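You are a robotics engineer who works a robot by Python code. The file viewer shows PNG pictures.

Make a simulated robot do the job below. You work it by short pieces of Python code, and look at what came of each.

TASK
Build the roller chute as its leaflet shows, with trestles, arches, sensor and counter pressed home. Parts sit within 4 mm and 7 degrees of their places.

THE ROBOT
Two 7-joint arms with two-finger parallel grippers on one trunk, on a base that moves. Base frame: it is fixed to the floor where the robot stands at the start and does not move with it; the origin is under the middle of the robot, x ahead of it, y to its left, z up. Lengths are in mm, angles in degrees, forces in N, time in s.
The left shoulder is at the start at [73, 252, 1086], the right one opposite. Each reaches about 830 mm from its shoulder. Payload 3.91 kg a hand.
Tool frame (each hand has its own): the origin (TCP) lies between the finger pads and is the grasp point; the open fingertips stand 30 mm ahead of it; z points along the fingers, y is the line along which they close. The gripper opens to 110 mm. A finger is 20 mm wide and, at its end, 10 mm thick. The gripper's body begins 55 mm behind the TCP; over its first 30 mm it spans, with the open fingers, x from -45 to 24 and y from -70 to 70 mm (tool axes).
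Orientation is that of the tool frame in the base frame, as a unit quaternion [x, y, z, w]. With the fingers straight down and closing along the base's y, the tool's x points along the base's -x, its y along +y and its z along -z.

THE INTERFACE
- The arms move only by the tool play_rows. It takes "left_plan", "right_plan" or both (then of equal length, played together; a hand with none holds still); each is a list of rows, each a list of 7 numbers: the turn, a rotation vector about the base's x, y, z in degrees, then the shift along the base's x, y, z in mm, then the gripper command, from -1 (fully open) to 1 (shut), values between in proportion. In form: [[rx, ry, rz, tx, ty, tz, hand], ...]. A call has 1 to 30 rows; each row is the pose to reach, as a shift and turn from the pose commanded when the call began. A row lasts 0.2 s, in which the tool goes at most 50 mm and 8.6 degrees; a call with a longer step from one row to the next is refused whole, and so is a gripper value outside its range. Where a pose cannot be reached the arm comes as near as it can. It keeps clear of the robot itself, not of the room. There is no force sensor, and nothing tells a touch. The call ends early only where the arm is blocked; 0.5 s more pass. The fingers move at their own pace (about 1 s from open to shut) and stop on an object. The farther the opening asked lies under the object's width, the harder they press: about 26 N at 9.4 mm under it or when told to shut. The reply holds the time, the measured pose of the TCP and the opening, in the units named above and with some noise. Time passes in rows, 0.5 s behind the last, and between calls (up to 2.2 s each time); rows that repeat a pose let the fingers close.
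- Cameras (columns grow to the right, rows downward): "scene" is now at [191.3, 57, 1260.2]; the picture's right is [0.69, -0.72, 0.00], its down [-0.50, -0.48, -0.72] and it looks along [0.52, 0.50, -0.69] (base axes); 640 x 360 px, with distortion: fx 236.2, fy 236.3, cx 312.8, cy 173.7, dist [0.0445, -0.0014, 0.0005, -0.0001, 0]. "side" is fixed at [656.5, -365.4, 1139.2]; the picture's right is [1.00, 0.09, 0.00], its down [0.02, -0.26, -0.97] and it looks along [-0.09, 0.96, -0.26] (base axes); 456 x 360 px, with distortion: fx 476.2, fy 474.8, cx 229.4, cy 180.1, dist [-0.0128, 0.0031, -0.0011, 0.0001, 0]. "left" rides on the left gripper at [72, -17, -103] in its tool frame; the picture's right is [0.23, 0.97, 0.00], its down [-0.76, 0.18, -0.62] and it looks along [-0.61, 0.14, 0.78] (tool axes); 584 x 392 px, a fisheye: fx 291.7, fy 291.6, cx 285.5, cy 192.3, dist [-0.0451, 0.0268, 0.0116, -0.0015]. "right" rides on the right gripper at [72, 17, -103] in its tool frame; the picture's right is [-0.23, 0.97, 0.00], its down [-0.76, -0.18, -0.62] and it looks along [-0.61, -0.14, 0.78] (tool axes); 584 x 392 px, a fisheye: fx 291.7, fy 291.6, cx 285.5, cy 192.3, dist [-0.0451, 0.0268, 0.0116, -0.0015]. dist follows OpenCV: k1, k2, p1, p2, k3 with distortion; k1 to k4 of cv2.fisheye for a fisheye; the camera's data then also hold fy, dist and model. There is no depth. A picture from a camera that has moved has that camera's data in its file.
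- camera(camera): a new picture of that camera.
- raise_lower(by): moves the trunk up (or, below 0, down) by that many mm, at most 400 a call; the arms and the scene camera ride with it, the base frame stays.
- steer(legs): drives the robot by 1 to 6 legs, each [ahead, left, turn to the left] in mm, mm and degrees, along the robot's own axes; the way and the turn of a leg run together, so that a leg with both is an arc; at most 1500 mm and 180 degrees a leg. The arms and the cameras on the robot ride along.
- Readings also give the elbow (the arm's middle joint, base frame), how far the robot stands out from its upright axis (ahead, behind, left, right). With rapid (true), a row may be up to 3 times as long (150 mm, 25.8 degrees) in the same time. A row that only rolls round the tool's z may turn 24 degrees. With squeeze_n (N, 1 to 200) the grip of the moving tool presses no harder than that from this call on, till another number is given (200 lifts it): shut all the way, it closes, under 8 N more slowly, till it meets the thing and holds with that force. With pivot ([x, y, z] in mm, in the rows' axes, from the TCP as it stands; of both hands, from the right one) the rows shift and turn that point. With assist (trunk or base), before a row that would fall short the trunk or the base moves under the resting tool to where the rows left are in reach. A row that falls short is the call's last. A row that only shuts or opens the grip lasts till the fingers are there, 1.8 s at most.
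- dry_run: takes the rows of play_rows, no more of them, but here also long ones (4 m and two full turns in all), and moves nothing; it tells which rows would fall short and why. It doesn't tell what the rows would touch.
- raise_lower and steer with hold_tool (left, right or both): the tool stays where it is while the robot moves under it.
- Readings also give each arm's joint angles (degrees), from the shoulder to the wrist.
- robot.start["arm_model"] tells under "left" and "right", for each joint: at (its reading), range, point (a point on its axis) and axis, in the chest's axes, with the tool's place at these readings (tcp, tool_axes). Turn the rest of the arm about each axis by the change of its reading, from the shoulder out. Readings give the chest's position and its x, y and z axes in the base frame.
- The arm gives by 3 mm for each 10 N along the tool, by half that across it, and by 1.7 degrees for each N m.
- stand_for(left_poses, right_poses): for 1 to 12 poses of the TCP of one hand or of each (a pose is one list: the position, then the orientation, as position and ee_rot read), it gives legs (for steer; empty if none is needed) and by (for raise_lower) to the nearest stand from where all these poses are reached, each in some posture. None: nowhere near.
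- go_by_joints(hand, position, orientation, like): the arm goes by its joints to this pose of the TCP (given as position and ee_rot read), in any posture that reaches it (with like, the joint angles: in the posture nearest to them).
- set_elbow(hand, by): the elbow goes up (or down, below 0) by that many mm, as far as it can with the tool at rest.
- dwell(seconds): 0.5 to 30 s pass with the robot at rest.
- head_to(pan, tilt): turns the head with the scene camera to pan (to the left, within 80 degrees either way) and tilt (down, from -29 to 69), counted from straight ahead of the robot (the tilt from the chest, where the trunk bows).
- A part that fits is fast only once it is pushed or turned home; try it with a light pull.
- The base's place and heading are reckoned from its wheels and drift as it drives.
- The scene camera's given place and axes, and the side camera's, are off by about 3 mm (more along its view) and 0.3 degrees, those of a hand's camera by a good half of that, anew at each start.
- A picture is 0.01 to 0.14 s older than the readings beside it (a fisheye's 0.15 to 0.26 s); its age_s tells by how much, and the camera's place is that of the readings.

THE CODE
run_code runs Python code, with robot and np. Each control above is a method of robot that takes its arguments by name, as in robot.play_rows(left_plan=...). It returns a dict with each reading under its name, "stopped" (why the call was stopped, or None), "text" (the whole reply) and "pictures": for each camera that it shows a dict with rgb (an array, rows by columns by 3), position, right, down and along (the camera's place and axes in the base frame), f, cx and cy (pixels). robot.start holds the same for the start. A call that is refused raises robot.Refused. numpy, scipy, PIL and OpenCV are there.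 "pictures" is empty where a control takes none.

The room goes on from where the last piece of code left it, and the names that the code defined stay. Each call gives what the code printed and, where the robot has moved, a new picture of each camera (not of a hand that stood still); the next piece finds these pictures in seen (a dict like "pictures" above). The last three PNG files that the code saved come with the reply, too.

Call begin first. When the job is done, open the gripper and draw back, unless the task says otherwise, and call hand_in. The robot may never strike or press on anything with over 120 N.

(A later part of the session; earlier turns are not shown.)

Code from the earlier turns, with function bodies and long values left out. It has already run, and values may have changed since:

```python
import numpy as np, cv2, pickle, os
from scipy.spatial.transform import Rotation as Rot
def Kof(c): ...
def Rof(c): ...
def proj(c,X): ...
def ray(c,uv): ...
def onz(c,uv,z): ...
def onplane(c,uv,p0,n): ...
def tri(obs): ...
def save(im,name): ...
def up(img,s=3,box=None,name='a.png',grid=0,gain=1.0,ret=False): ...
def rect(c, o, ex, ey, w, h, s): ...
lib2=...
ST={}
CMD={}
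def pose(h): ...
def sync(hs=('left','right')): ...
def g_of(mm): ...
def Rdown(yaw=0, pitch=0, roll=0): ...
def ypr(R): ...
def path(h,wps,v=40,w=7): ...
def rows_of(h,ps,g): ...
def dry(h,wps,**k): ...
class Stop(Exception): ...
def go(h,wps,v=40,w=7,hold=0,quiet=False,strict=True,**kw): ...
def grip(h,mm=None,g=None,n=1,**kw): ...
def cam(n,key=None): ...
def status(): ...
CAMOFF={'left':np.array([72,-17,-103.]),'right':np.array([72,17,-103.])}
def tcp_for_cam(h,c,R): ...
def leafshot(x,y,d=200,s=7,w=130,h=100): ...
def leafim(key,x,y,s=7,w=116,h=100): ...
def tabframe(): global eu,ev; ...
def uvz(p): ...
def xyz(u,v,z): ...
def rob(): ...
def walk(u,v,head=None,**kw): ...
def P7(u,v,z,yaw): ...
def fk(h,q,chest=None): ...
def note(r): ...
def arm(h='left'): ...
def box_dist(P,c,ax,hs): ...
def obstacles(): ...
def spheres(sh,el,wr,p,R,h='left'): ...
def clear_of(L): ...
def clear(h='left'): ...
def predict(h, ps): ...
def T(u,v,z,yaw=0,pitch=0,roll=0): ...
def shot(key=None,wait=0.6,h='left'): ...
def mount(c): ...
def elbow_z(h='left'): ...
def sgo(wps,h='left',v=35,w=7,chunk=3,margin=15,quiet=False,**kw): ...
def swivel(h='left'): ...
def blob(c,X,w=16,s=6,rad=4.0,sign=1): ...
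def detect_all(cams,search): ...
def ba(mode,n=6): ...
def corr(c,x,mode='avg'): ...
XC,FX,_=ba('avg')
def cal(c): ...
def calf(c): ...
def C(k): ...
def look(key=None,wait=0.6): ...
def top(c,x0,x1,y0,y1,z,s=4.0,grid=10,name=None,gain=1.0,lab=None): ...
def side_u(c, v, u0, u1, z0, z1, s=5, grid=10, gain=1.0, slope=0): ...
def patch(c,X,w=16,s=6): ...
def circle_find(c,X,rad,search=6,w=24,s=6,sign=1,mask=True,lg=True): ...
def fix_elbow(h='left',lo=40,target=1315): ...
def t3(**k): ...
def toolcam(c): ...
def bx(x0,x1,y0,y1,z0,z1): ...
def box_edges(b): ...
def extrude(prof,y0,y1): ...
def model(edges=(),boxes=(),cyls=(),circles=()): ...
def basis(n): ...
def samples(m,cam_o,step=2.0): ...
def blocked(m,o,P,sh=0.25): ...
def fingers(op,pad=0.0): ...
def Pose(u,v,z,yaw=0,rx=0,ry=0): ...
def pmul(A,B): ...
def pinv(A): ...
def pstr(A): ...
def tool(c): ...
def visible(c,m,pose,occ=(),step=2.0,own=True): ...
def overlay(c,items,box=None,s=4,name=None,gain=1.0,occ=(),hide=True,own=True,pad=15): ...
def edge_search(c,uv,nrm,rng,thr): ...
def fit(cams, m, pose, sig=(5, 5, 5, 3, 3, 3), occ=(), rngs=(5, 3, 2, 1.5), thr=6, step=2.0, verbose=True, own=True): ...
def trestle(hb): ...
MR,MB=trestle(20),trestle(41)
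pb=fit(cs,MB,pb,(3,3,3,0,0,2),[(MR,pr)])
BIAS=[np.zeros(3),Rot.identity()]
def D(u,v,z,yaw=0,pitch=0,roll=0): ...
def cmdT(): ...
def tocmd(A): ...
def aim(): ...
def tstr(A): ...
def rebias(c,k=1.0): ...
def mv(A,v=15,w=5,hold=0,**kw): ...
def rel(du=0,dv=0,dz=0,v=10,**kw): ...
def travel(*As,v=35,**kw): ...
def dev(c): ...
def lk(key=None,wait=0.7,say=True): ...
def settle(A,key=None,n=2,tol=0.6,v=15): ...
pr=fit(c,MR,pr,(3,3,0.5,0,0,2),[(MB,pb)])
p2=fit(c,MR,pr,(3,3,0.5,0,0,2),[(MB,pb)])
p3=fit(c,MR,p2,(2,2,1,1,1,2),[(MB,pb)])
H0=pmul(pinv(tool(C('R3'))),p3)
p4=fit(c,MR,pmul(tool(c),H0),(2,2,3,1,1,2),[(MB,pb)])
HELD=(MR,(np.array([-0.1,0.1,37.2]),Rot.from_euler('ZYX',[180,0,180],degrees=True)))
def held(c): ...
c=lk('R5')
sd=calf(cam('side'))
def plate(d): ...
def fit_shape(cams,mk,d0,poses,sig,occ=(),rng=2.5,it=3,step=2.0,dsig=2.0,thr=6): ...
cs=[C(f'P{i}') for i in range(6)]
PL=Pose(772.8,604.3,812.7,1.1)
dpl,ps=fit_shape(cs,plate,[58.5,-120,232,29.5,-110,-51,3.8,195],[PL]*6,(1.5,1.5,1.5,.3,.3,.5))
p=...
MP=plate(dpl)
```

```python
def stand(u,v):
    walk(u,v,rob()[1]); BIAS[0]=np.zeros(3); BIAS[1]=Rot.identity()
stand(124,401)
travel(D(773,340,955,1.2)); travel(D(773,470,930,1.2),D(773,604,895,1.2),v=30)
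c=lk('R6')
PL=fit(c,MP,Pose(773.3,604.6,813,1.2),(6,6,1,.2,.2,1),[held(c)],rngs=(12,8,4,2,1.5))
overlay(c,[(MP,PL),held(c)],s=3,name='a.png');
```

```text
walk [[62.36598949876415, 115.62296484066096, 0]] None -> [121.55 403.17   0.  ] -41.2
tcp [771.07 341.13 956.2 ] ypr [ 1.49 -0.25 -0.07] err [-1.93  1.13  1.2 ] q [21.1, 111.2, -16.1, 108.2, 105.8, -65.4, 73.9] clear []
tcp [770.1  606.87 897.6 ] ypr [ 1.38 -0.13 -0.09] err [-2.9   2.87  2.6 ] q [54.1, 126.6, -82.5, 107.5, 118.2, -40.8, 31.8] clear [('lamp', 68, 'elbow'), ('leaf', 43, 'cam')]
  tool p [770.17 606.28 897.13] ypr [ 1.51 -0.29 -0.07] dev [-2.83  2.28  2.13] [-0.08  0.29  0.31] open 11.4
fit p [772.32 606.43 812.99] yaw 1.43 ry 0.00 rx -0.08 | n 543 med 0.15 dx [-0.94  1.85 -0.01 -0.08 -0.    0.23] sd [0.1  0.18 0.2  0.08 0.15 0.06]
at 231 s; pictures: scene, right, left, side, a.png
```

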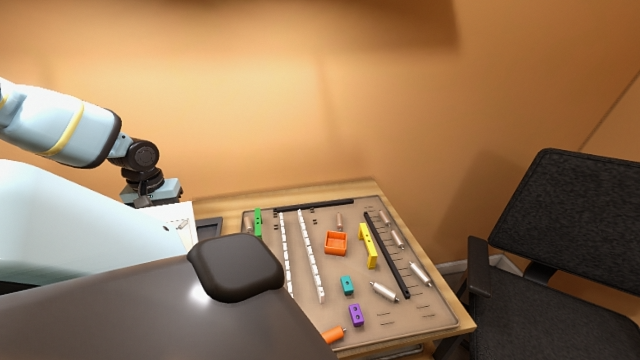

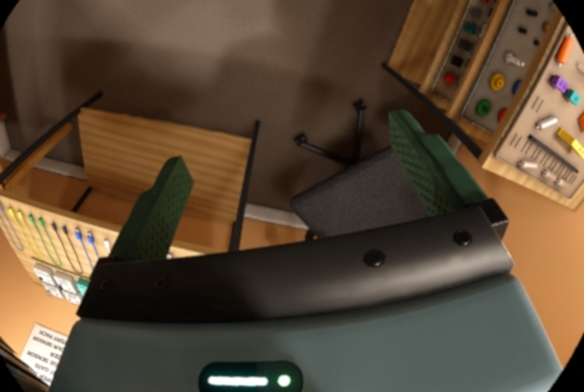

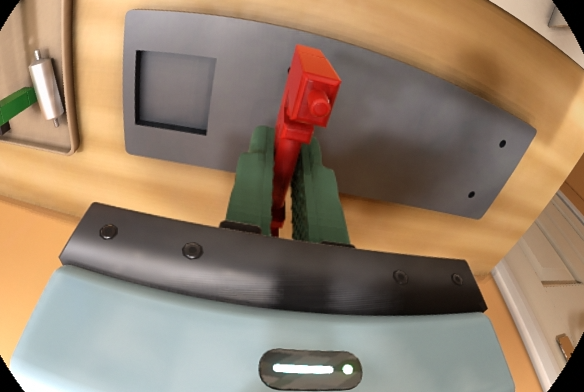

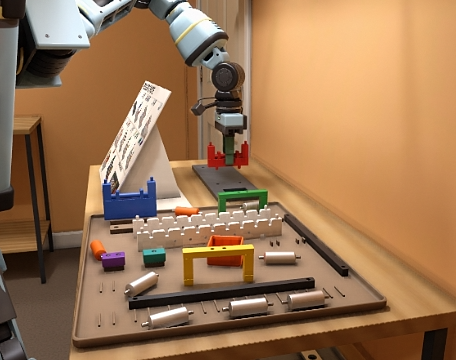

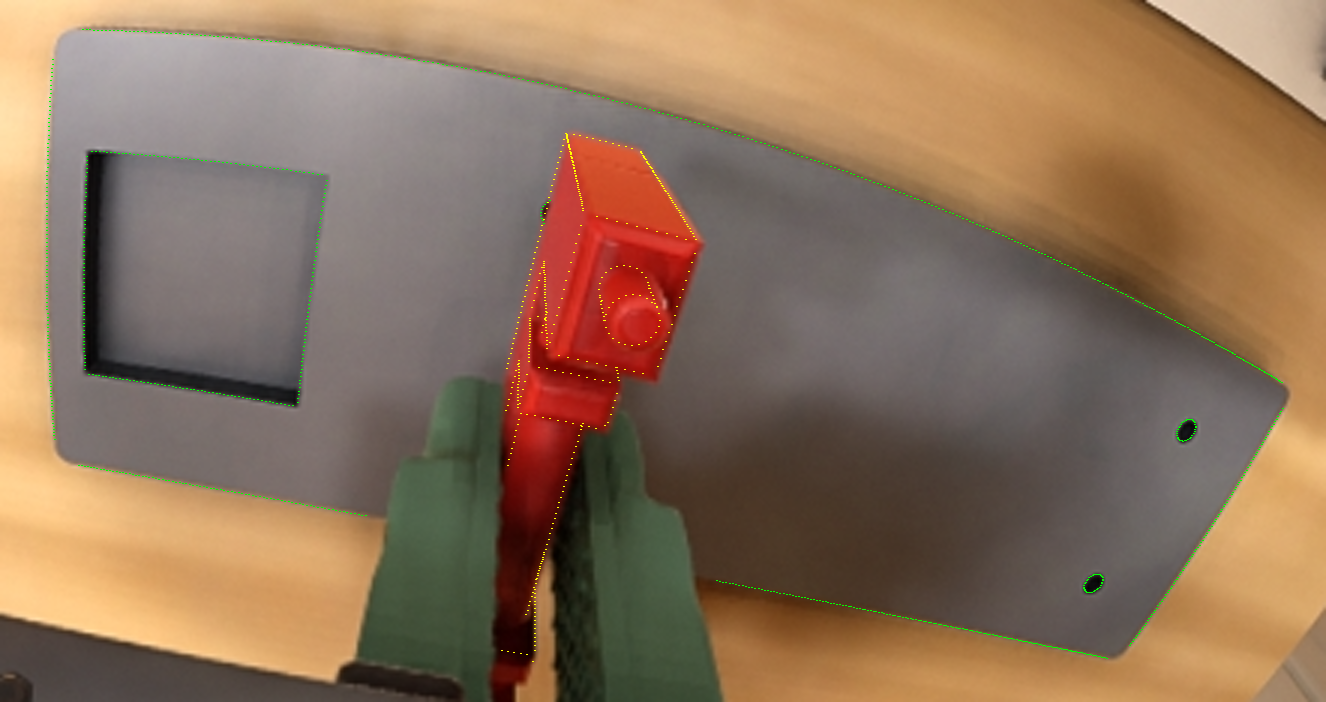

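```python
lib7=r'''
PLACED=[]   # (name, model, pose in the plate frame)
def placed(pl=None): return [(m,pmul(pl or PL,p)) for n,m,p in PLACED]
def merge(items):
    E=[];B=[];Cy=[];Ci=[]
    for m,p in items:
        f=lambda x:p[1].apply(x)+p[0]
        E+=[(f(a),f(b)) for a,b in m['edges']]; Cy+=[(f(a),f(b),r) for a,b,r in m['cyls']]; Ci+=[(f(a),p[1].apply(n),r) for a,n,r in m['circles']]
    return model(E,B,Cy,Ci)
def scene_model(names=None):
    return merge([(MP,Pose(0,0,0))]+[(m,p) for n,m,p in PLACED if names is None or n in names])
def locate(c,sig=(3,3,1,.2,.2,.6),rngs=(5,3,2,1.5),names=None,verbose=False):
    global PL
    occ=placed()+[(MP,PL)]+([held(c)] if HELD else [])
    PL=fit(c,scene_model(names),PL,sig,occ,rngs=rngs,verbose=verbose); return PL
def inplate(c): return pmul(pinv(PL),held(c)[1])
def measure(key=None,wait=0.7,refit=None,**k):
    global HELD
    c=look(key,wait); locate(c,**k); rebias(c,1.0)
    if refit is not None and HELD:
        p=fit(c,HELD[0],held(c)[1],refit,verbose=False); h2=pmul(pinv(tool(c)),p); d=pmul(pinv(HELD[1]),h2)
        print('  in-hand change',np.round(d[0],2),np.round(d[1].as_rotvec(degrees=True),2)); c['h2']=h2
    print('  part in plate:',pstr(inplate(c)) if HELD else '-','| plate',np.round(PL[0],1),round(PL[1].as_euler('ZYX',degrees=True)[0],2),'| cmd z %.1f'%cmdT()[0][2],'open',c['open'])
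    return c
def tool_for(tgt): return pmul(pmul(PL,tgt),pinv(HELD[1]))
def servo(tgt,n=3,tol=0.3,key=None,v=8,**k):
    for i in range(n):
        mv(tool_for(tgt),v=v); c=measure(key,**k); d=pmul(pinv(tgt),inplate(c))
        if np.abs(d[0][:2]).max()<tol and abs(d[0][2])<1 and d[1].magnitude()<np.radians(0.3): break
    return c
def show(c,name='a.png',s=3,box=(0,0,584,270),gain=1.2):
    return overlay(c,([held(c)] if HELD else [])+[(MP,PL)]+placed(),box=box,s=s,name=name,gain=gain)
'''
open('lib7.py','w').write(lib7); exec(lib7)
rebias(c)
c=servo(Pose(0,0,24),n=2); c=servo(Pose(0,0,13),n=4,key='R7',refit=(2,2,.3,1,1,2)); print(clear()); show(c);
```

```text
part in plate: p [ 0.16 -1.06 23.49] yaw 0.18 ry -0.39 rx -0.03 | plate [773.2 606.  812.9] 1.23 | cmd z 872.1 open 11.4
  part in plate: p [-0.72  0.17 24.34] yaw -0.34 ry 0.13 rx 0.05 | plate [773.3 606.  812.8] 1.25 | cmd z 872.6 open 11.4
  in-hand change [-0.16 -0.22  0.03] [-0.05  0.52 -0.52]
  part in plate: p [ 0.24 -0.23 12.15] yaw 0.19 ry -0.32 rx -0.05 | plate [772.9 606.6 812.9] 1.26 | cmd z 861.2 open 11.4
  in-hand change [-0.15 -0.2   0.03] [-0.05  0.54 -0.51]
  part in plate: p [ 0.26 -0.25 13.08] yaw 0.19 ry 0.14 rx 0.04 | plate [773.4 606.4 813.4] 1.33 | cmd z 862.1 open 11.4
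{'lamp': (93, 'elbow'), 'leaflet': (54, 'fore'), 'stand': (84, 'cam'), 'wall': (112, 'fore')}
at 237 s; pictures: scene, left, side, a.png
```

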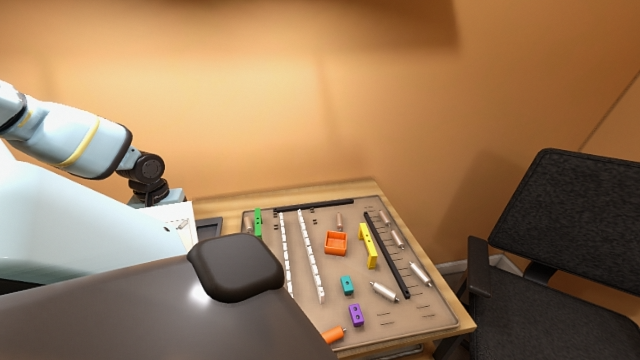

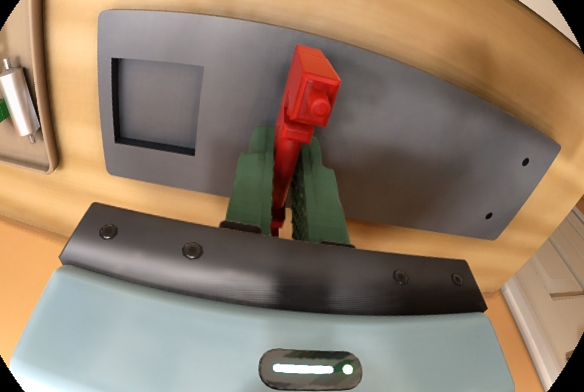

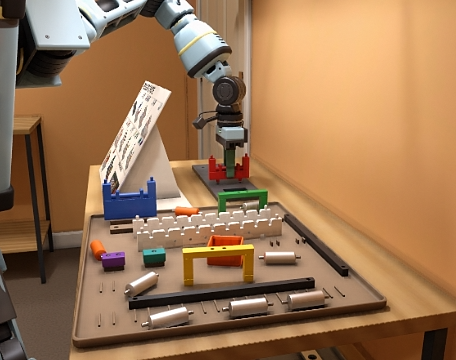

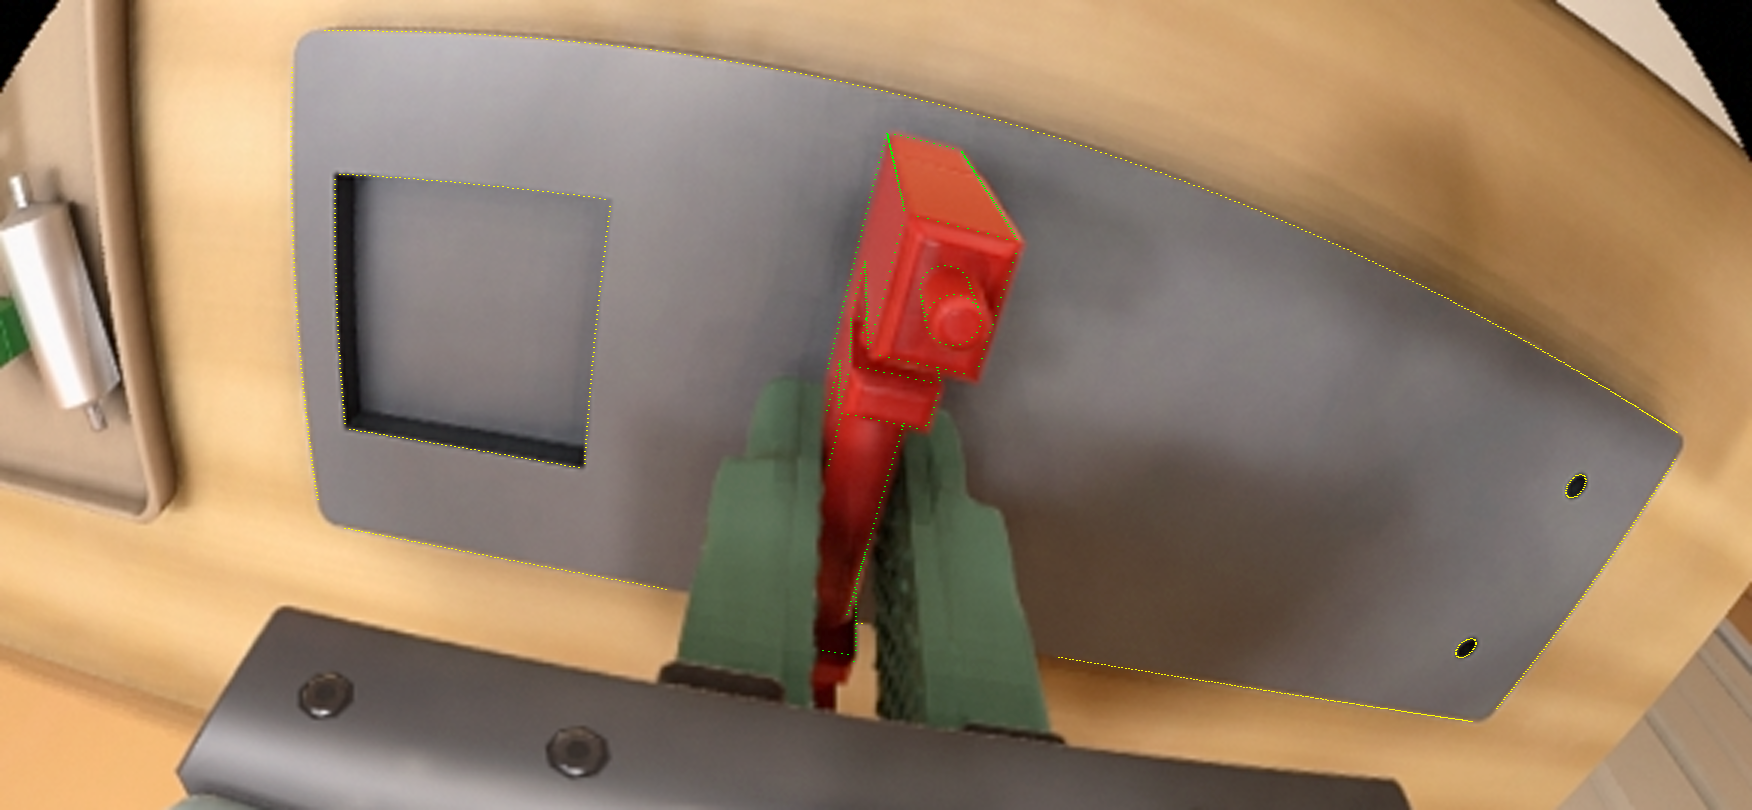

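```python
def slip(c,ref,box):
    x0,y0,x1,y1=box; f=lambda im:cv2.resize(im[y0:y1,x0:x1].astype(np.float32),None,fx=4,fy=4,interpolation=cv2.INTER_CUBIC)
    a=f(ref['rgb'])[32:-32,32:-32]; b=f(c['rgb']); m=cv2.matchTemplate(b,a,cv2.TM_CCOEFF_NORMED); j,i=np.unravel_index(m.argmax(),m.shape)
    return np.array([i-32,j-32])/4,round(float(m.max()),2)
ref=c
for dz in(-3,-3,-3,-3):
    rel(dz=dz,v=2); c=measure(); print('   slip px',slip(c,ref,(288,62,346,136)))
```

```text
part in plate: p [0.41 0.38 9.97] yaw 0.19 ry 0.15 rx 0.07 | plate [773.2 606.6 813.6] 1.25 | cmd z 859.1 open 11.4
   slip px (array([0., 0.]), 1.0)
  part in plate: p [0.41 0.04 7.32] yaw 0.18 ry 0.17 rx 0.06 | plate [773.3 606.5 813. ] 1.32 | cmd z 856.1 open 11.4
   slip px (array([0., 0.]), 0.99)
  part in plate: p [0.43 0.04 4.62] yaw 0.20 ry 0.16 rx 0.07 | plate [772.7 607.2 813.2] 1.28 | cmd z 853.1 open 11.4
   slip px (array([0., 0.]), 1.0)
  part in plate: p [ 0.92 -0.37  1.13] yaw 0.18 ry 0.21 rx 0.08 | plate [773.3 606.3 813.3] 1.28 | cmd z 850.1 open 11.4
   slip px (array([0., 0.]), 1.0)
at 242 s; pictures: scene, left, side
```

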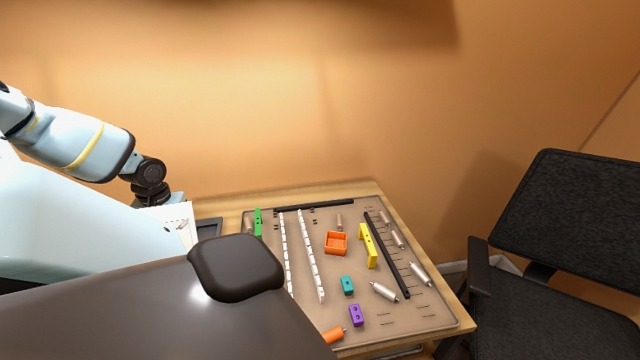

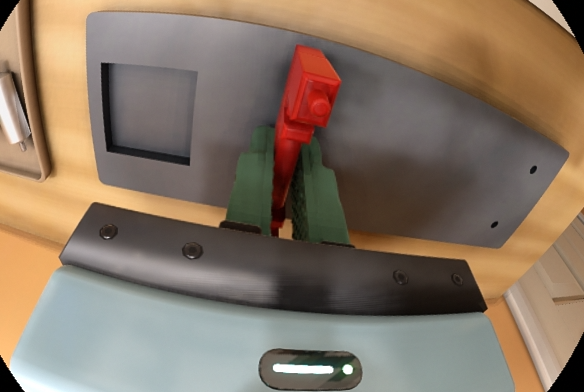

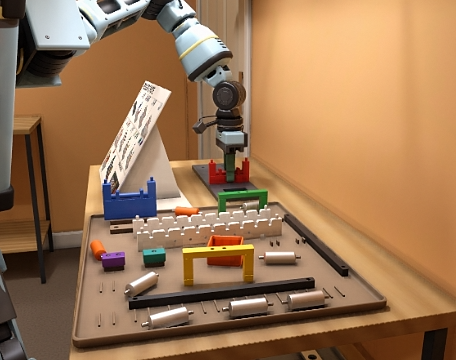

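```python
for dz in(-3,-3,-3,-3):
    rel(dz=dz,v=1.5); c=measure(); print('   slip px',slip(c,ref,(288,62,346,136)),'tcp',c['P'],ST['chest position'])
```

```text
part in plate: p [ 0.2   0.18 -0.29] yaw 0.19 ry 0.10 rx 0.08 | plate [772.8 606.1 813.6] 1.23 | cmd z 847.1 open 11.4
   slip px (array([ 0. , -0.5]), 0.99) tcp [773.03 606.29 850.47] [16.3, 394.6, 1164.2]
  part in plate: p [ 0.21  0.16 -0.31] yaw 0.21 ry 0.08 rx 0.09 | plate [772.8 606.2 813.6] 1.22 | cmd z 844.1 open 11.4
   slip px (array([ 0. , -0.5]), 0.99) tcp [773.   606.31 850.48] [15.5, 394.3, 1164.6]
  part in plate: p [ 0.21  0.17 -0.31] yaw 0.22 ry 0.06 rx 0.09 | plate [772.8 606.2 813.6] 1.27 | cmd z 841.1 open 11.4
   slip px (array([ 0.  , -0.25]), 0.99) tcp [773.01 606.32 850.49] [15.0, 394.0, 1164.6]
STOPPED None [-3.23  0.83 12.53] 0.46229041936176407
time_s: 246.5
left_position: [534.6, 824.7, 850.6]
left_ee_rot: [-0.177, 0.984, 0.001, -0.001]
left_opening: 11.4
left_joint angles: [52.6, 119.9, -85.7, 104.1, 115.7, -35.5, 33.5]
left_elbow: [346.4, 840.8, 1281.9]
right_position: [-23.0, -13.7, 1129.8]
right_ee_rot: [0.35, 0.937, 0.003, 0.001]
right_opening: 109.9
right_joint angles: [115.4, 77.8, -51.2, 138.1, -58.4, 114.9, -112.7]
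right_elbow: [-279.1, -110.5, 1175.7]
left joints allow a turn about the tool's z of: [210.0, -170.0]
trunk travel left (down, up): [-418.0, 97.0]
robot x, y, heading: [-15.4, 420.9, -41.2]
stands out: [355.0, 283.0, 718.0, 646.0]
chest position: [15.0, 393.7, 1165.8]
chest axes: [[0.684, -0.5968, -0.4194], [0.6581, 0.753, 0.0018], [0.3148, -0.2772, 0.9078]]
head pan, tilt: [50.1, 35.0]
Traceback (most recent call last):
  File "code48", line 3, in <module>
    rel(dz=dz,v=1.5); c=measure(); print('   slip px',slip(c,ref,(288,62,346,136)),'tcp',c['P'],ST['chest position'])
    ~~~^^^^^^^^^^^^^
Stop: None
at 247 s; pictures: scene, side
```

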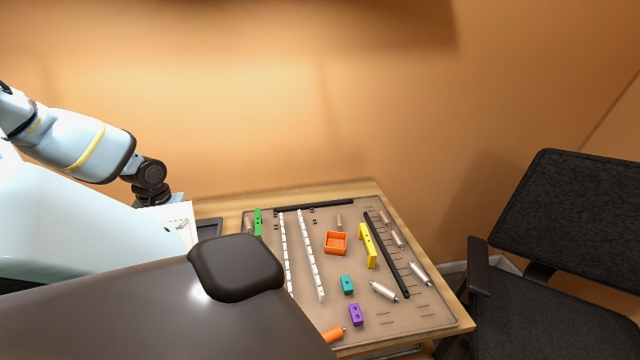

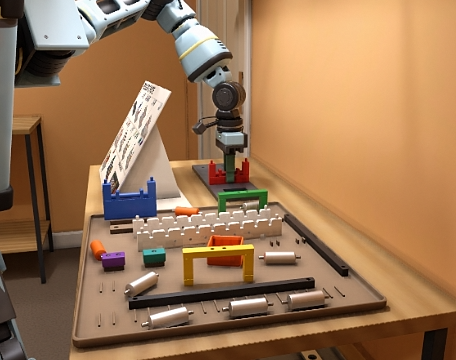

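```python
lib2b=lib2[lib2.index('def go('):lib2.index('def grip(')].replace("strict=True,**kw","strict=True,lag=12,**kw").replace("np.linalg.norm(e)>12","np.linalg.norm(e)>lag")
exec(lib2b)
CMD['left']=(np.array([534.6,824.7,850.6])-[-3.23,0.83,12.53],CMD['left'][1])
rel(dz=11.5,v=3,lag=25); c=measure()
for dz in(1.5,1.5,1.5):
    rel(dz=dz,v=1.5); c=measure(sig=(3,3,3,1,1,.6)); print('   slip px',slip(c,ref,(288,62,346,136)),'tcp',c['P'],pstr(PL))
```

```text
part in plate: p [ 0.24  0.15 -0.37] yaw 0.22 ry -0.03 rx 0.14 | plate [773.  606.6 813.6] 1.24 | cmd z 849.6 open 11.4
  part in plate: p [ 0.23  0.17 -0.34] yaw 0.20 ry 0.04 rx 0.14 | plate [773.3 606.4 813.5] 1.29 | cmd z 851.1 open 11.4
   slip px (array([ 0.25, -0.25]), 0.99) tcp [773.46 606.53 850.41] p [773.31 606.45 813.55] yaw 1.29 ry -0.01 rx -0.16
  part in plate: p [ 0.24  0.15 -0.33] yaw 0.14 ry 0.01 rx 0.22 | plate [774.3 605.7 813.6] 1.43 | cmd z 852.6 open 11.4
   slip px (array([ 0.25, -0.25]), 0.99) tcp [774.54 605.82 850.5 ] p [774.3  605.72 813.64] yaw 1.43 ry 0.15 rx -0.29
  part in plate: p [ 0.25  0.2  -0.31] yaw 0.12 ry 0.03 rx 0.40 | plate [773.9 605.5 815. ] 1.35 | cmd z 854.1 open 11.4
   slip px (array([ 0.5 , -0.25]), 0.99) tcp [774.06 605.87 851.9 ] p [773.86 605.54 815.02] yaw 1.35 ry 0.07 rx -0.74
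at 252 s; pictures: scene, side
```

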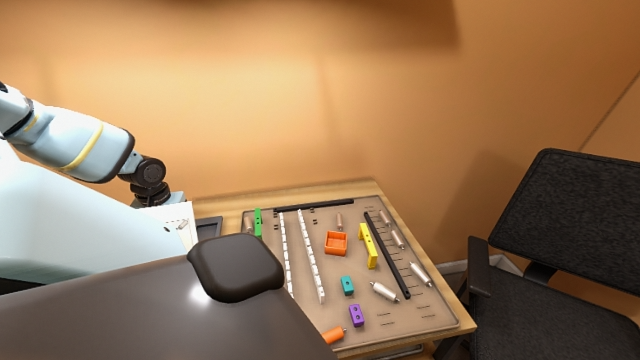

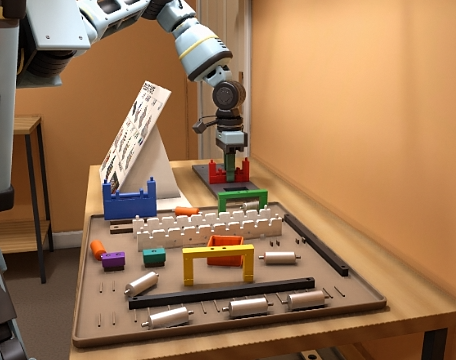

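```python
rel(dz=-4.5,v=2); c=measure()
grip('left',30)
PLACED.append(('red',MR,Pose(0,0,0))); HELD=None
rel(dz=60,v=15); c=measure('R8')
p=fit(c,MR,pmul(PL,Pose(0,0,0)),(2,2,2,1,1,2)); print(pstr(pmul(pinv(PL),p)))
travel(D(773,470,935,0),D(770,340,955,0),D(660,260,960,0))
stand(-10,401)
grip('left',50)
travel(D(517,360,945,0.2))
c=lk('U0'); pb=fit(c,MB,pb,(6,6,0.5,0,0,2),rngs=(10,6,3,2,1.5)); overlay(c,[(MB,pb)],box=(200,0,584,260),s=4,name='a.png');
```

```text
part in plate: p [ 0.33 -1.09 -1.5 ] yaw 0.14 ry 0.02 rx 0.60 | plate [773.3 607.  815. ] 1.38 | cmd z 849.6 open 11.4
left opening 29.5 pos [535.5, 823.4, 850.0] 
  part in plate: - | plate [774.  605.7 813.9] 1.43 | cmd z 909.6 open 29.5
fit p [774.14 605.69 814.21] yaw 1.49 ry 0.05 rx -0.14 | n 448 med 0.40 dx [ 0.11  0.01  0.35  0.07 -0.09  0.06] sd [0.39 0.14 0.54 0.2  0.36 0.13]
p [0.11 0.01 0.35] yaw 0.06 ry -0.09 rx 0.07
tcp [659.1  261.08 958.8 ] ypr [ 0.1 -0.   0. ] err [-2.69  2.21  1.34] q [-2.2, 119.6, 10.4, 122.4, 103.8, -60.4, 98.6] clear [('lamp', 67, 'elbow'), ('leaf', 42, 'cam')]
walk [[-63.715021413756396, -115.39824280734233, 0]] None -> [ -9.79 398.67   0.  ] -41.0
left opening 50.3 pos [415.1, 413.9, 958.7] 
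would come too near ('leaflet', 12, 'finger') now {'lamp': (133, 'elbow'), 'leaflet': (42, 'finger'), 'stand': (71, 'finger'), 'wall': (345, 'elbow')}
q [22.6, 114.4, -15.8, 131.1, 98.2, -60.9, 96.2] sh [ 238.96  475.3  1155.74] el [ 521.5   598.77 1284.46] wr [ 522.37  326.86 1138.33] tcp [520.91 327.32 948.2 ]
Traceback (most recent call last):
  File "code50", line 10, in <module>
    travel(D(517,360,945,0.2))
    ~~~~~~^^^^^^^^^^^^^^^^^^^^
Stop: clearance
at 265 s; pictures: scene, right, left, side
```

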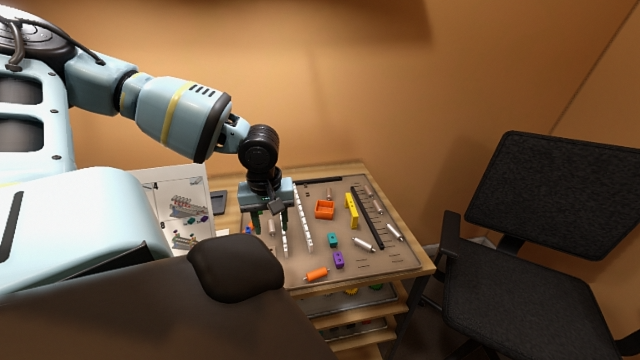

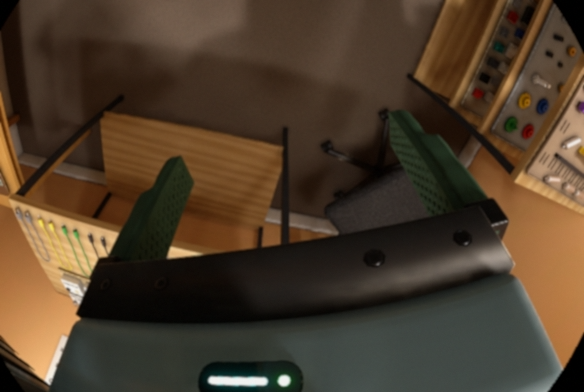

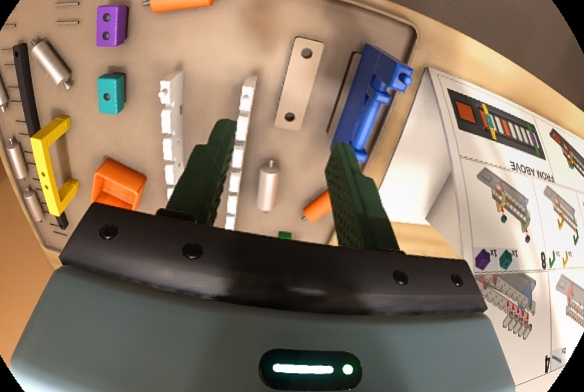

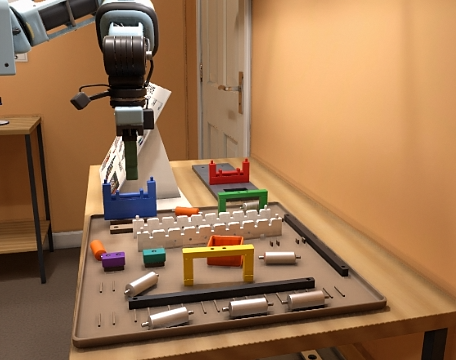

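```python
def spheres(sh,el,wr,p,R,h='left'):
    L=[]
    for t in np.linspace(0,1,8): L.append((sh+(el-sh)*t,58,'upper'))
    L.append((el,78,'elbow'))
    for t,r in zip(np.linspace(0,1,8),[60,55,50,60,70,72,50,55]): L.append((el+(wr-el)*t,r,'fore'))
    L.append((p+R.apply([0,0,-130]),42,'flange'))
    w=max(54,ST[h+'_opening']/2+16)
    for y in np.linspace(-w+2,w-2,5):
        for x in np.linspace(-43,22,4):
            for z in(-57,-75,-93,-110): L.append((p+R.apply([x,y,z]),2,'body'))
    L.append((p+R.apply(CAMOFF[h]+[10,0,-15]),35,'cam'))
    for y in(-1,1):
        for z in(-30,0,22): L.append((p+R.apply([0,y*(ST[h+'_opening']/2+5),z]),13,'finger'))
    return L
c0=lk('U0'); pb=fit(c0,MB,pb,(6,6,0.5,0,0,2),rngs=(10,6,3,2,1.5))
mv(D(470,340,950,0.2),v=25); c1=lk('U1'); mv(D(580,340,950,0.2),v=25); c2=lk('U2')
ML=model([(np.array([0,0,0.]),np.array([0,0,300.]))])
A_=np.array([464.5,448.5,804]);B_=np.array([609,445.3,1066]); d=(B_-A_)/np.linalg.norm(B_-A_); xx=np.cross([0,1,0],d); xx/=np.linalg.norm(xx)
ple=(A_,Rot.from_matrix(np.c_[xx,np.cross(d,xx),d]))
save(np.hstack([overlay(c,[(ML,ple)],box=(380,0,584,300),s=2.6) for c in(c0,c1,c2)]),'a.png')
```

```text
tool p [520.34 326.98 948.51] ypr [ 0.15 -0.04  0.04] dev [ 0.05  1.28 -1.13] [ 0.04  0.04 -0.05] open 50.3
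fit p [515.96 391.88 813.08] yaw 3.42 ry -0.00 rx -0.00 | n 281 med 0.63 dx [-0.71  2.58  0.04 -0.   -0.    3.2 ] sd [0.18 0.28 0.48 0.   0.   0.33]
  tool p [470.87 340.49 949.6 ] ypr [ 0.15 -0.08 -0.  ] dev [ 0.87  0.49 -0.4 ] [-0.    0.08 -0.05] open 50.3
  tool p [580.69 340.53 948.83] ypr [ 0.19 -0.06  0.03] dev [ 0.69  0.53 -1.17] [ 0.03  0.06 -0.01] open 50.3
at 269 s; pictures: scene, left, side, a.png
```

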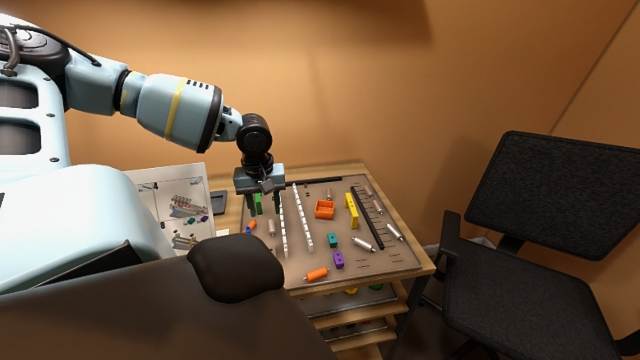

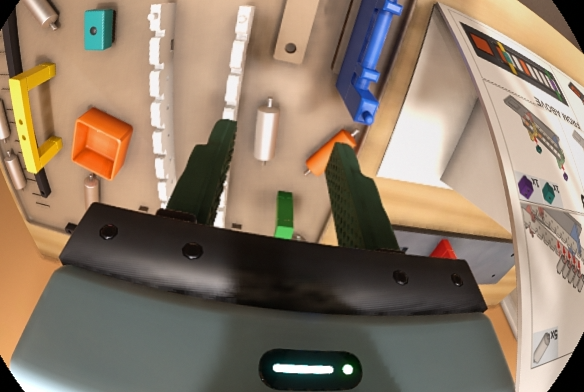

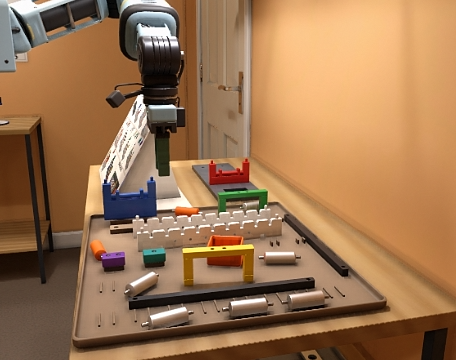

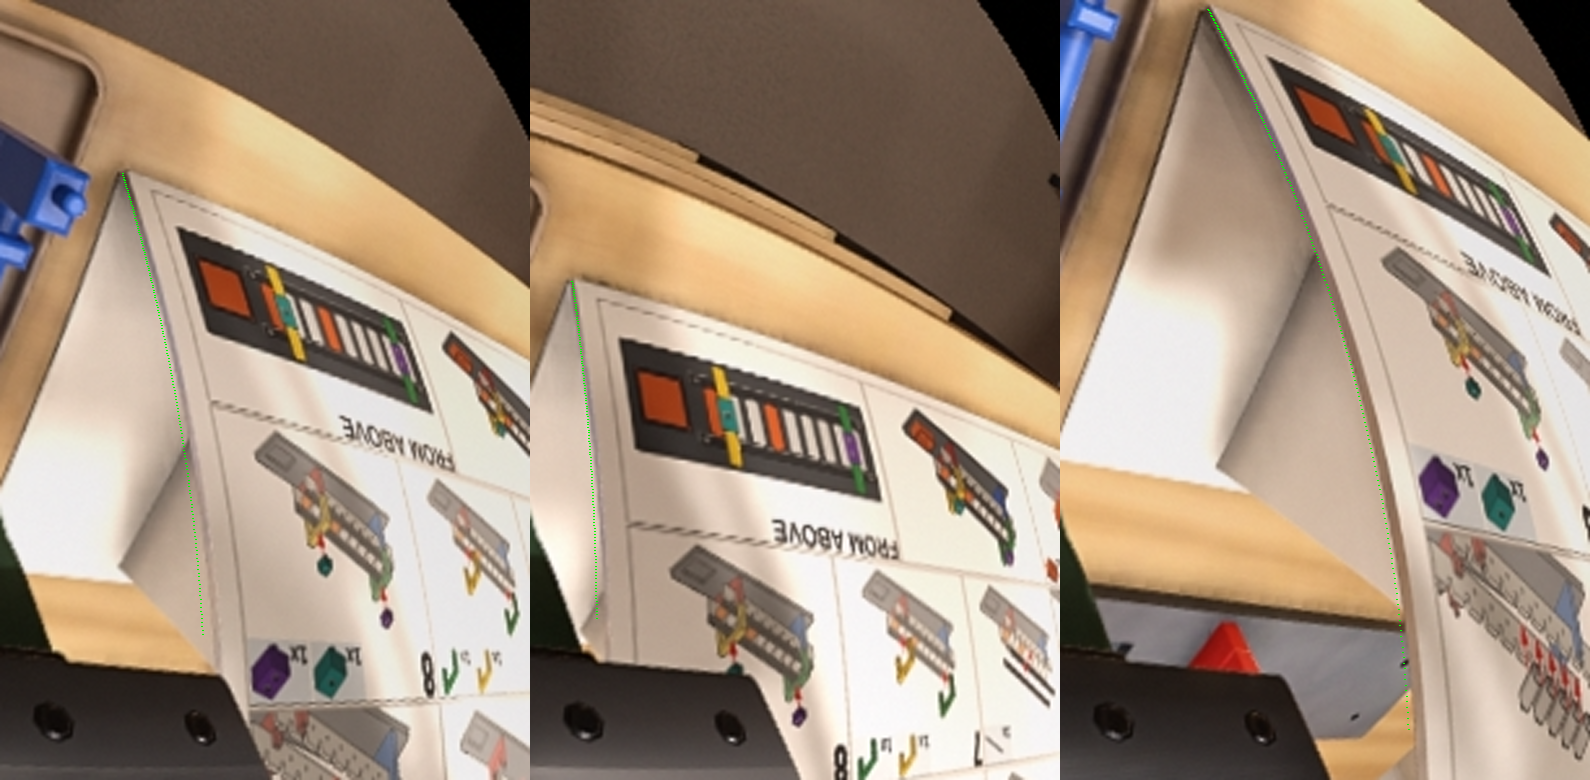

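```python
pb=Pose(516.7,389.3,813,0.2)
pb=fit([c1,c2],MB,pb,(4,4,0.5,0,0,.6),rngs=(6,3,2,1.5))
grip('left',38)
mv(D(517,340,935,0.2),v=25)
c=settle(D(pb[0][0],pb[0][1]-12,925,0.2),'U3',n=1)
pb=fit(c,MB,pb,(3,3,0.5,0,0,.6))
c=settle(D(pb[0][0],pb[0][1]-9,866,0.2),'U4',n=1,v=10)
pb=fit(c,MB,pb,(3,3,0.5,0,0,.6)); print(clear()); arm()
overlay(c,[(MB,pb)],box=(200,0,584,392),s=3,name='a.png');
```

```text
fit p [516.47 388.25 813.36] yaw 0.51 ry 0.00 rx -0.00 | n 612 med 0.56 dx [-0.24 -1.05  0.36 -0.    0.    0.31] sd [0.18 0.14 0.37 0.   0.   0.16]
left opening 37.8 pos [439.8, 510.4, 948.9] 
  settled p [516.21 374.92 924.15] ypr [ 0.14 -0.04 -0.03] dev [-0.25 -1.32 -0.85] [-0.03  0.04 -0.06] n 1
fit p [516.   387.79 813.14] yaw 0.30 ry 0.00 rx -0.00 | n 482 med 0.42 dx [-0.47 -0.45 -0.23 -0.    0.   -0.2 ] sd [0.17 0.09 0.36 0.   0.   0.12]
  settled p [515.44 378.86 866.28] ypr [ 0.21 -0.06  0.  ] dev [-0.56  0.07  0.28] [0.   0.06 0.01] n 0
fit p [515.52 388.7  813.59] yaw 0.32 ry 0.00 rx -0.00 | n 313 med 0.41 dx [-0.47  0.92  0.46 -0.    0.    0.02] sd [0.15 0.1  0.36 0.   0.   0.13]
{'lamp': (152, 'elbow'), 'leaflet': (10, 'body'), 'stand': (31, 'finger'), 'wall': (341, 'elbow')}
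q [24.8, 110.9, -36.0, 133.0, 81.5, -49.7, 99.4] sh [ 238.84  475.23 1155.77] el [ 525.87  612.41 1257.95] wr [ 517.43  379.15 1055.93] tcp [516.2  379.03 865.7 ]
at 276 s; pictures: scene, left, side, a.png
```

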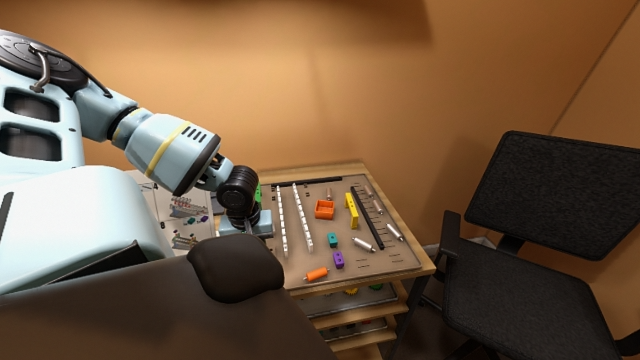

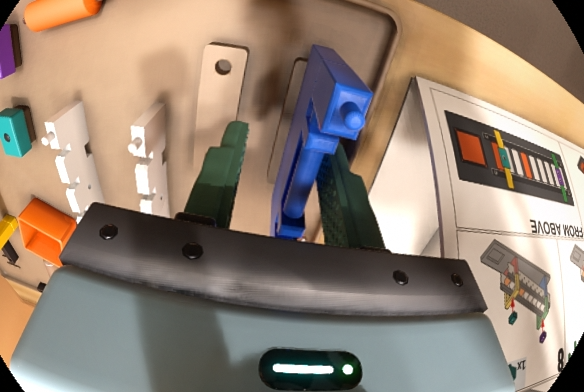

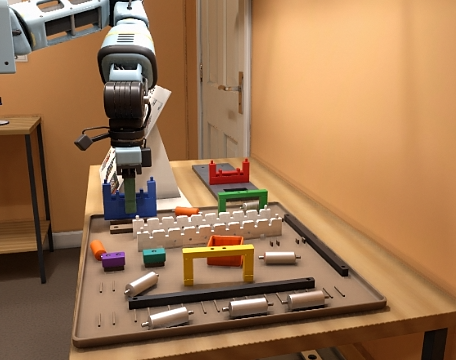

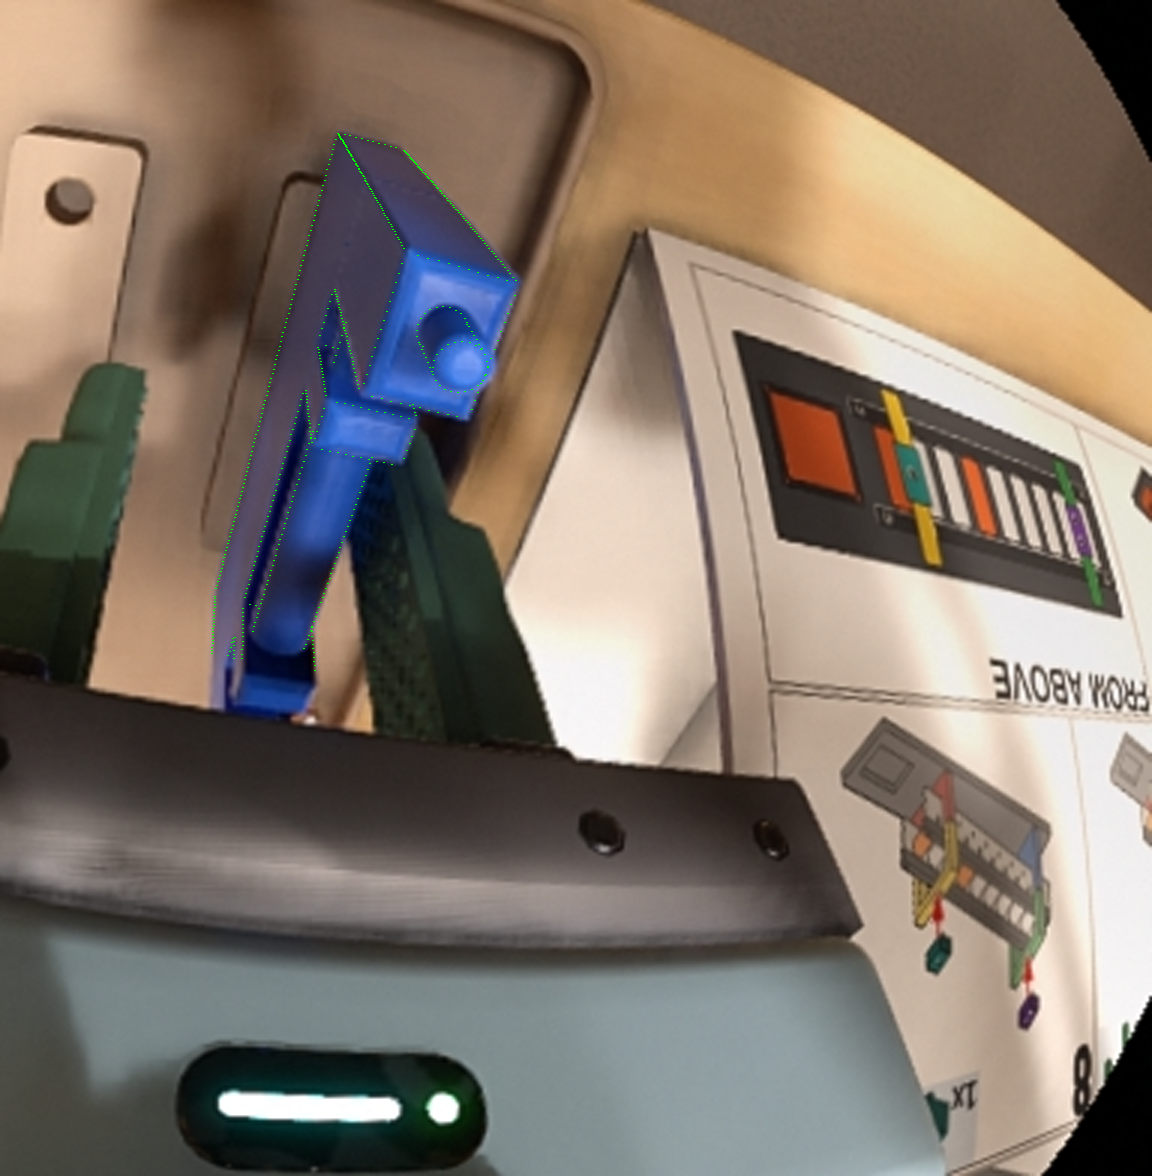

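```python
c=settle(D(515.8,388.0,866,0.3),'U5',n=0,v=3)
p2=fit(c,MB,pb,(3,3,0.5,0,0,.6)); print('rel',p2[0]-c['P'])
grip('left',g=1,n=2)
c=lk('U6'); p3=fit(c,MB,p2,(2,2,.3,.3,.3,1)); H=pmul(pinv(tool(c)),p3); print(pstr(H))
HELD=(MB,H)
rel(dz=14,v=3); rel(dv=-25,dz=6,v=8); rel(dv=-25,dz=50,v=20); c=lk('U7')
p=fit(c,MB,held(c)[1],(2,2,0.3,1,1,2)); print(pstr(pmul(pinv(tool(c)),p)))
overlay(c,[held(c),(ML,ple)],box=(200,0,584,300),s=3,name='a.png');
```

```text
settled p [516.75 387.48 866.26] ypr [ 0.18 -0.03 -0.03] dev [ 0.95 -0.52  0.26] [-0.03  0.02 -0.12] n 0
fit p [516.73 388.37 813.9 ] yaw 0.24 ry 0.00 rx -0.00 | n 317 med 0.37 dx [ 1.2  -0.34  0.3  -0.   -0.   -0.08] sd [0.16 0.08 0.36 0.   0.   0.11]
rel [ -0.02   0.89 -52.36]
left opening 11.3 pos [363.4, 533.9, 866.5] 
  tool p [516.66 387.59 866.26] ypr [ 0.19 -0.02  0.04] dev [ 0.39 -0.15  0.13] [ 0.06  0.01 -0.05] open 11.3
fit p [516.7  387.74 813.9 ] yaw 0.16 ry -0.03 rx 0.05 | n 233 med 0.25 dx [-0.03 -0.63 -0.    0.05 -0.03 -0.08] sd [0.27 0.14 0.27 0.13 0.19 0.17]
p [-0.06  0.11 52.37] yaw -179.98 ry 0.05 rx -179.99
  tool p [515.39 337.67 936.69] ypr [ 0.18 -0.04 -0.  ] dev [-0.88 -0.07  0.56] [ 0.01  0.03 -0.06] open 11.3
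fit p [515.54 337.8  884.32] yaw 0.07 ry -0.12 rx 0.06 | n 233 med 0.30 dx [ 0.13  0.03 -0.01  0.05 -0.11 -0.09] sd [0.31 0.14 0.28 0.14 0.23 0.16]
p [-0.18  0.14 52.38] yaw -179.89 ry 0.16 rx -179.94
at 284 s; pictures: scene, left, side, a.png
```

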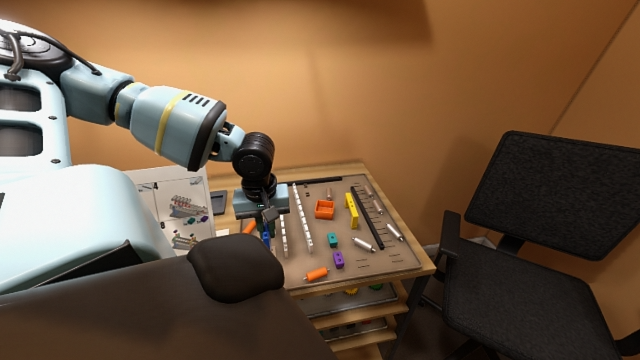

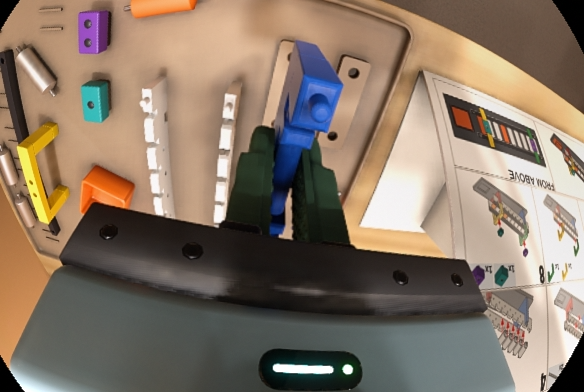

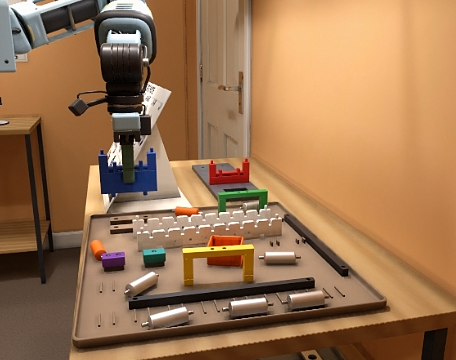

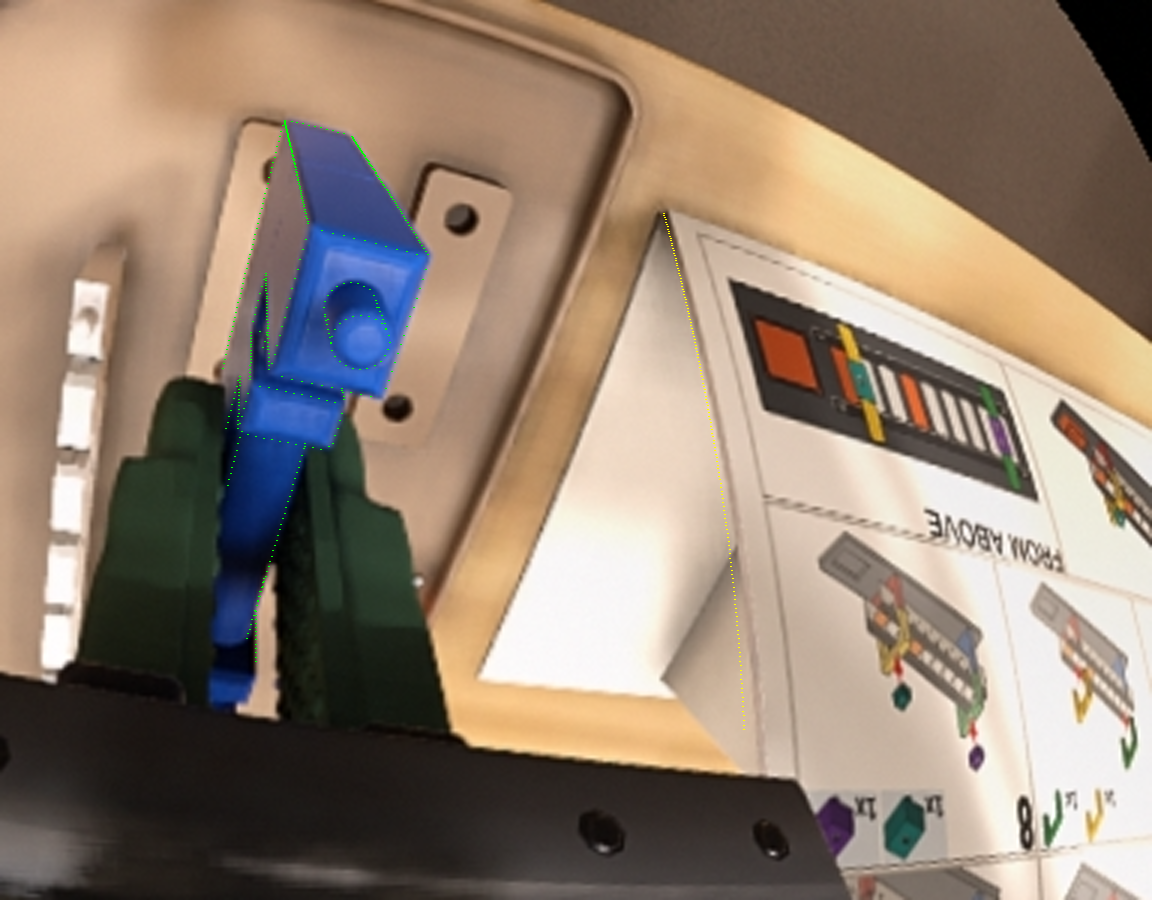

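```python
HELD=(MB,(np.array([-0.1,0.1,52.7]),HELD[1][1]))
travel(D(540,250,965,0))
stand(124,401)
travel(D(773,340,965,1.3),D(773,600,960,1.3),D(770,720,955,1.3),D(769,800,915,1.3),v=30)
c=lk('U8')
locate(c,(6,6,1,.2,.2,1),(12,8,4,2,1.5),verbose=True); rebias(c); show(c); print(pstr(inplate(c)))
```

```text
tcp [540.41 248.76 963.7 ] ypr [0.21 0.02 0.11] err [ 0.49 -0.73 -1.68] q [-5.8, 117.8, 15.3, 118.7, 104.1, -63.7, 96.5] clear []
walk [[65.09922461484905, 117.20392208239785, 0]] None -> [120.97 398.08   0.  ] -40.9
  elbow 1227 -> 1310 swivel 73 -> 51 
  elbow 1342 -> 1317 swivel 41 -> 49 
tcp [766.95 800.21 915.8 ] ypr [ 0.91 -0.13 -0.09] err [-2.05  0.21  0.8 ] q [82.1, 133.6, -105.7, 84.2, 121.4, -55.9, -1.5] clear [('lamp', 51, 'elbow'), ('leaf', 40, 'cam')]
  tool p [766.54 799.78 915.86] ypr [ 1.   -0.04 -0.11] dev [-2.46 -0.22  0.86] [-0.11  0.04 -0.3 ] open 11.3
fit p [771.87 604.59 813.99] yaw 1.38 ry 0.20 rx -0.18 | n 577 med 0.19 dx [-2.19 -1.04  0.12  0.03  0.06 -0.05] sd [0.15 0.31 0.31 0.14 0.13 0.06]
p [ -0.73 195.11  49.77] yaw -0.41 ry -0.21 rx 0.08
at 300 s; pictures: scene, right, left, side, a.png
```

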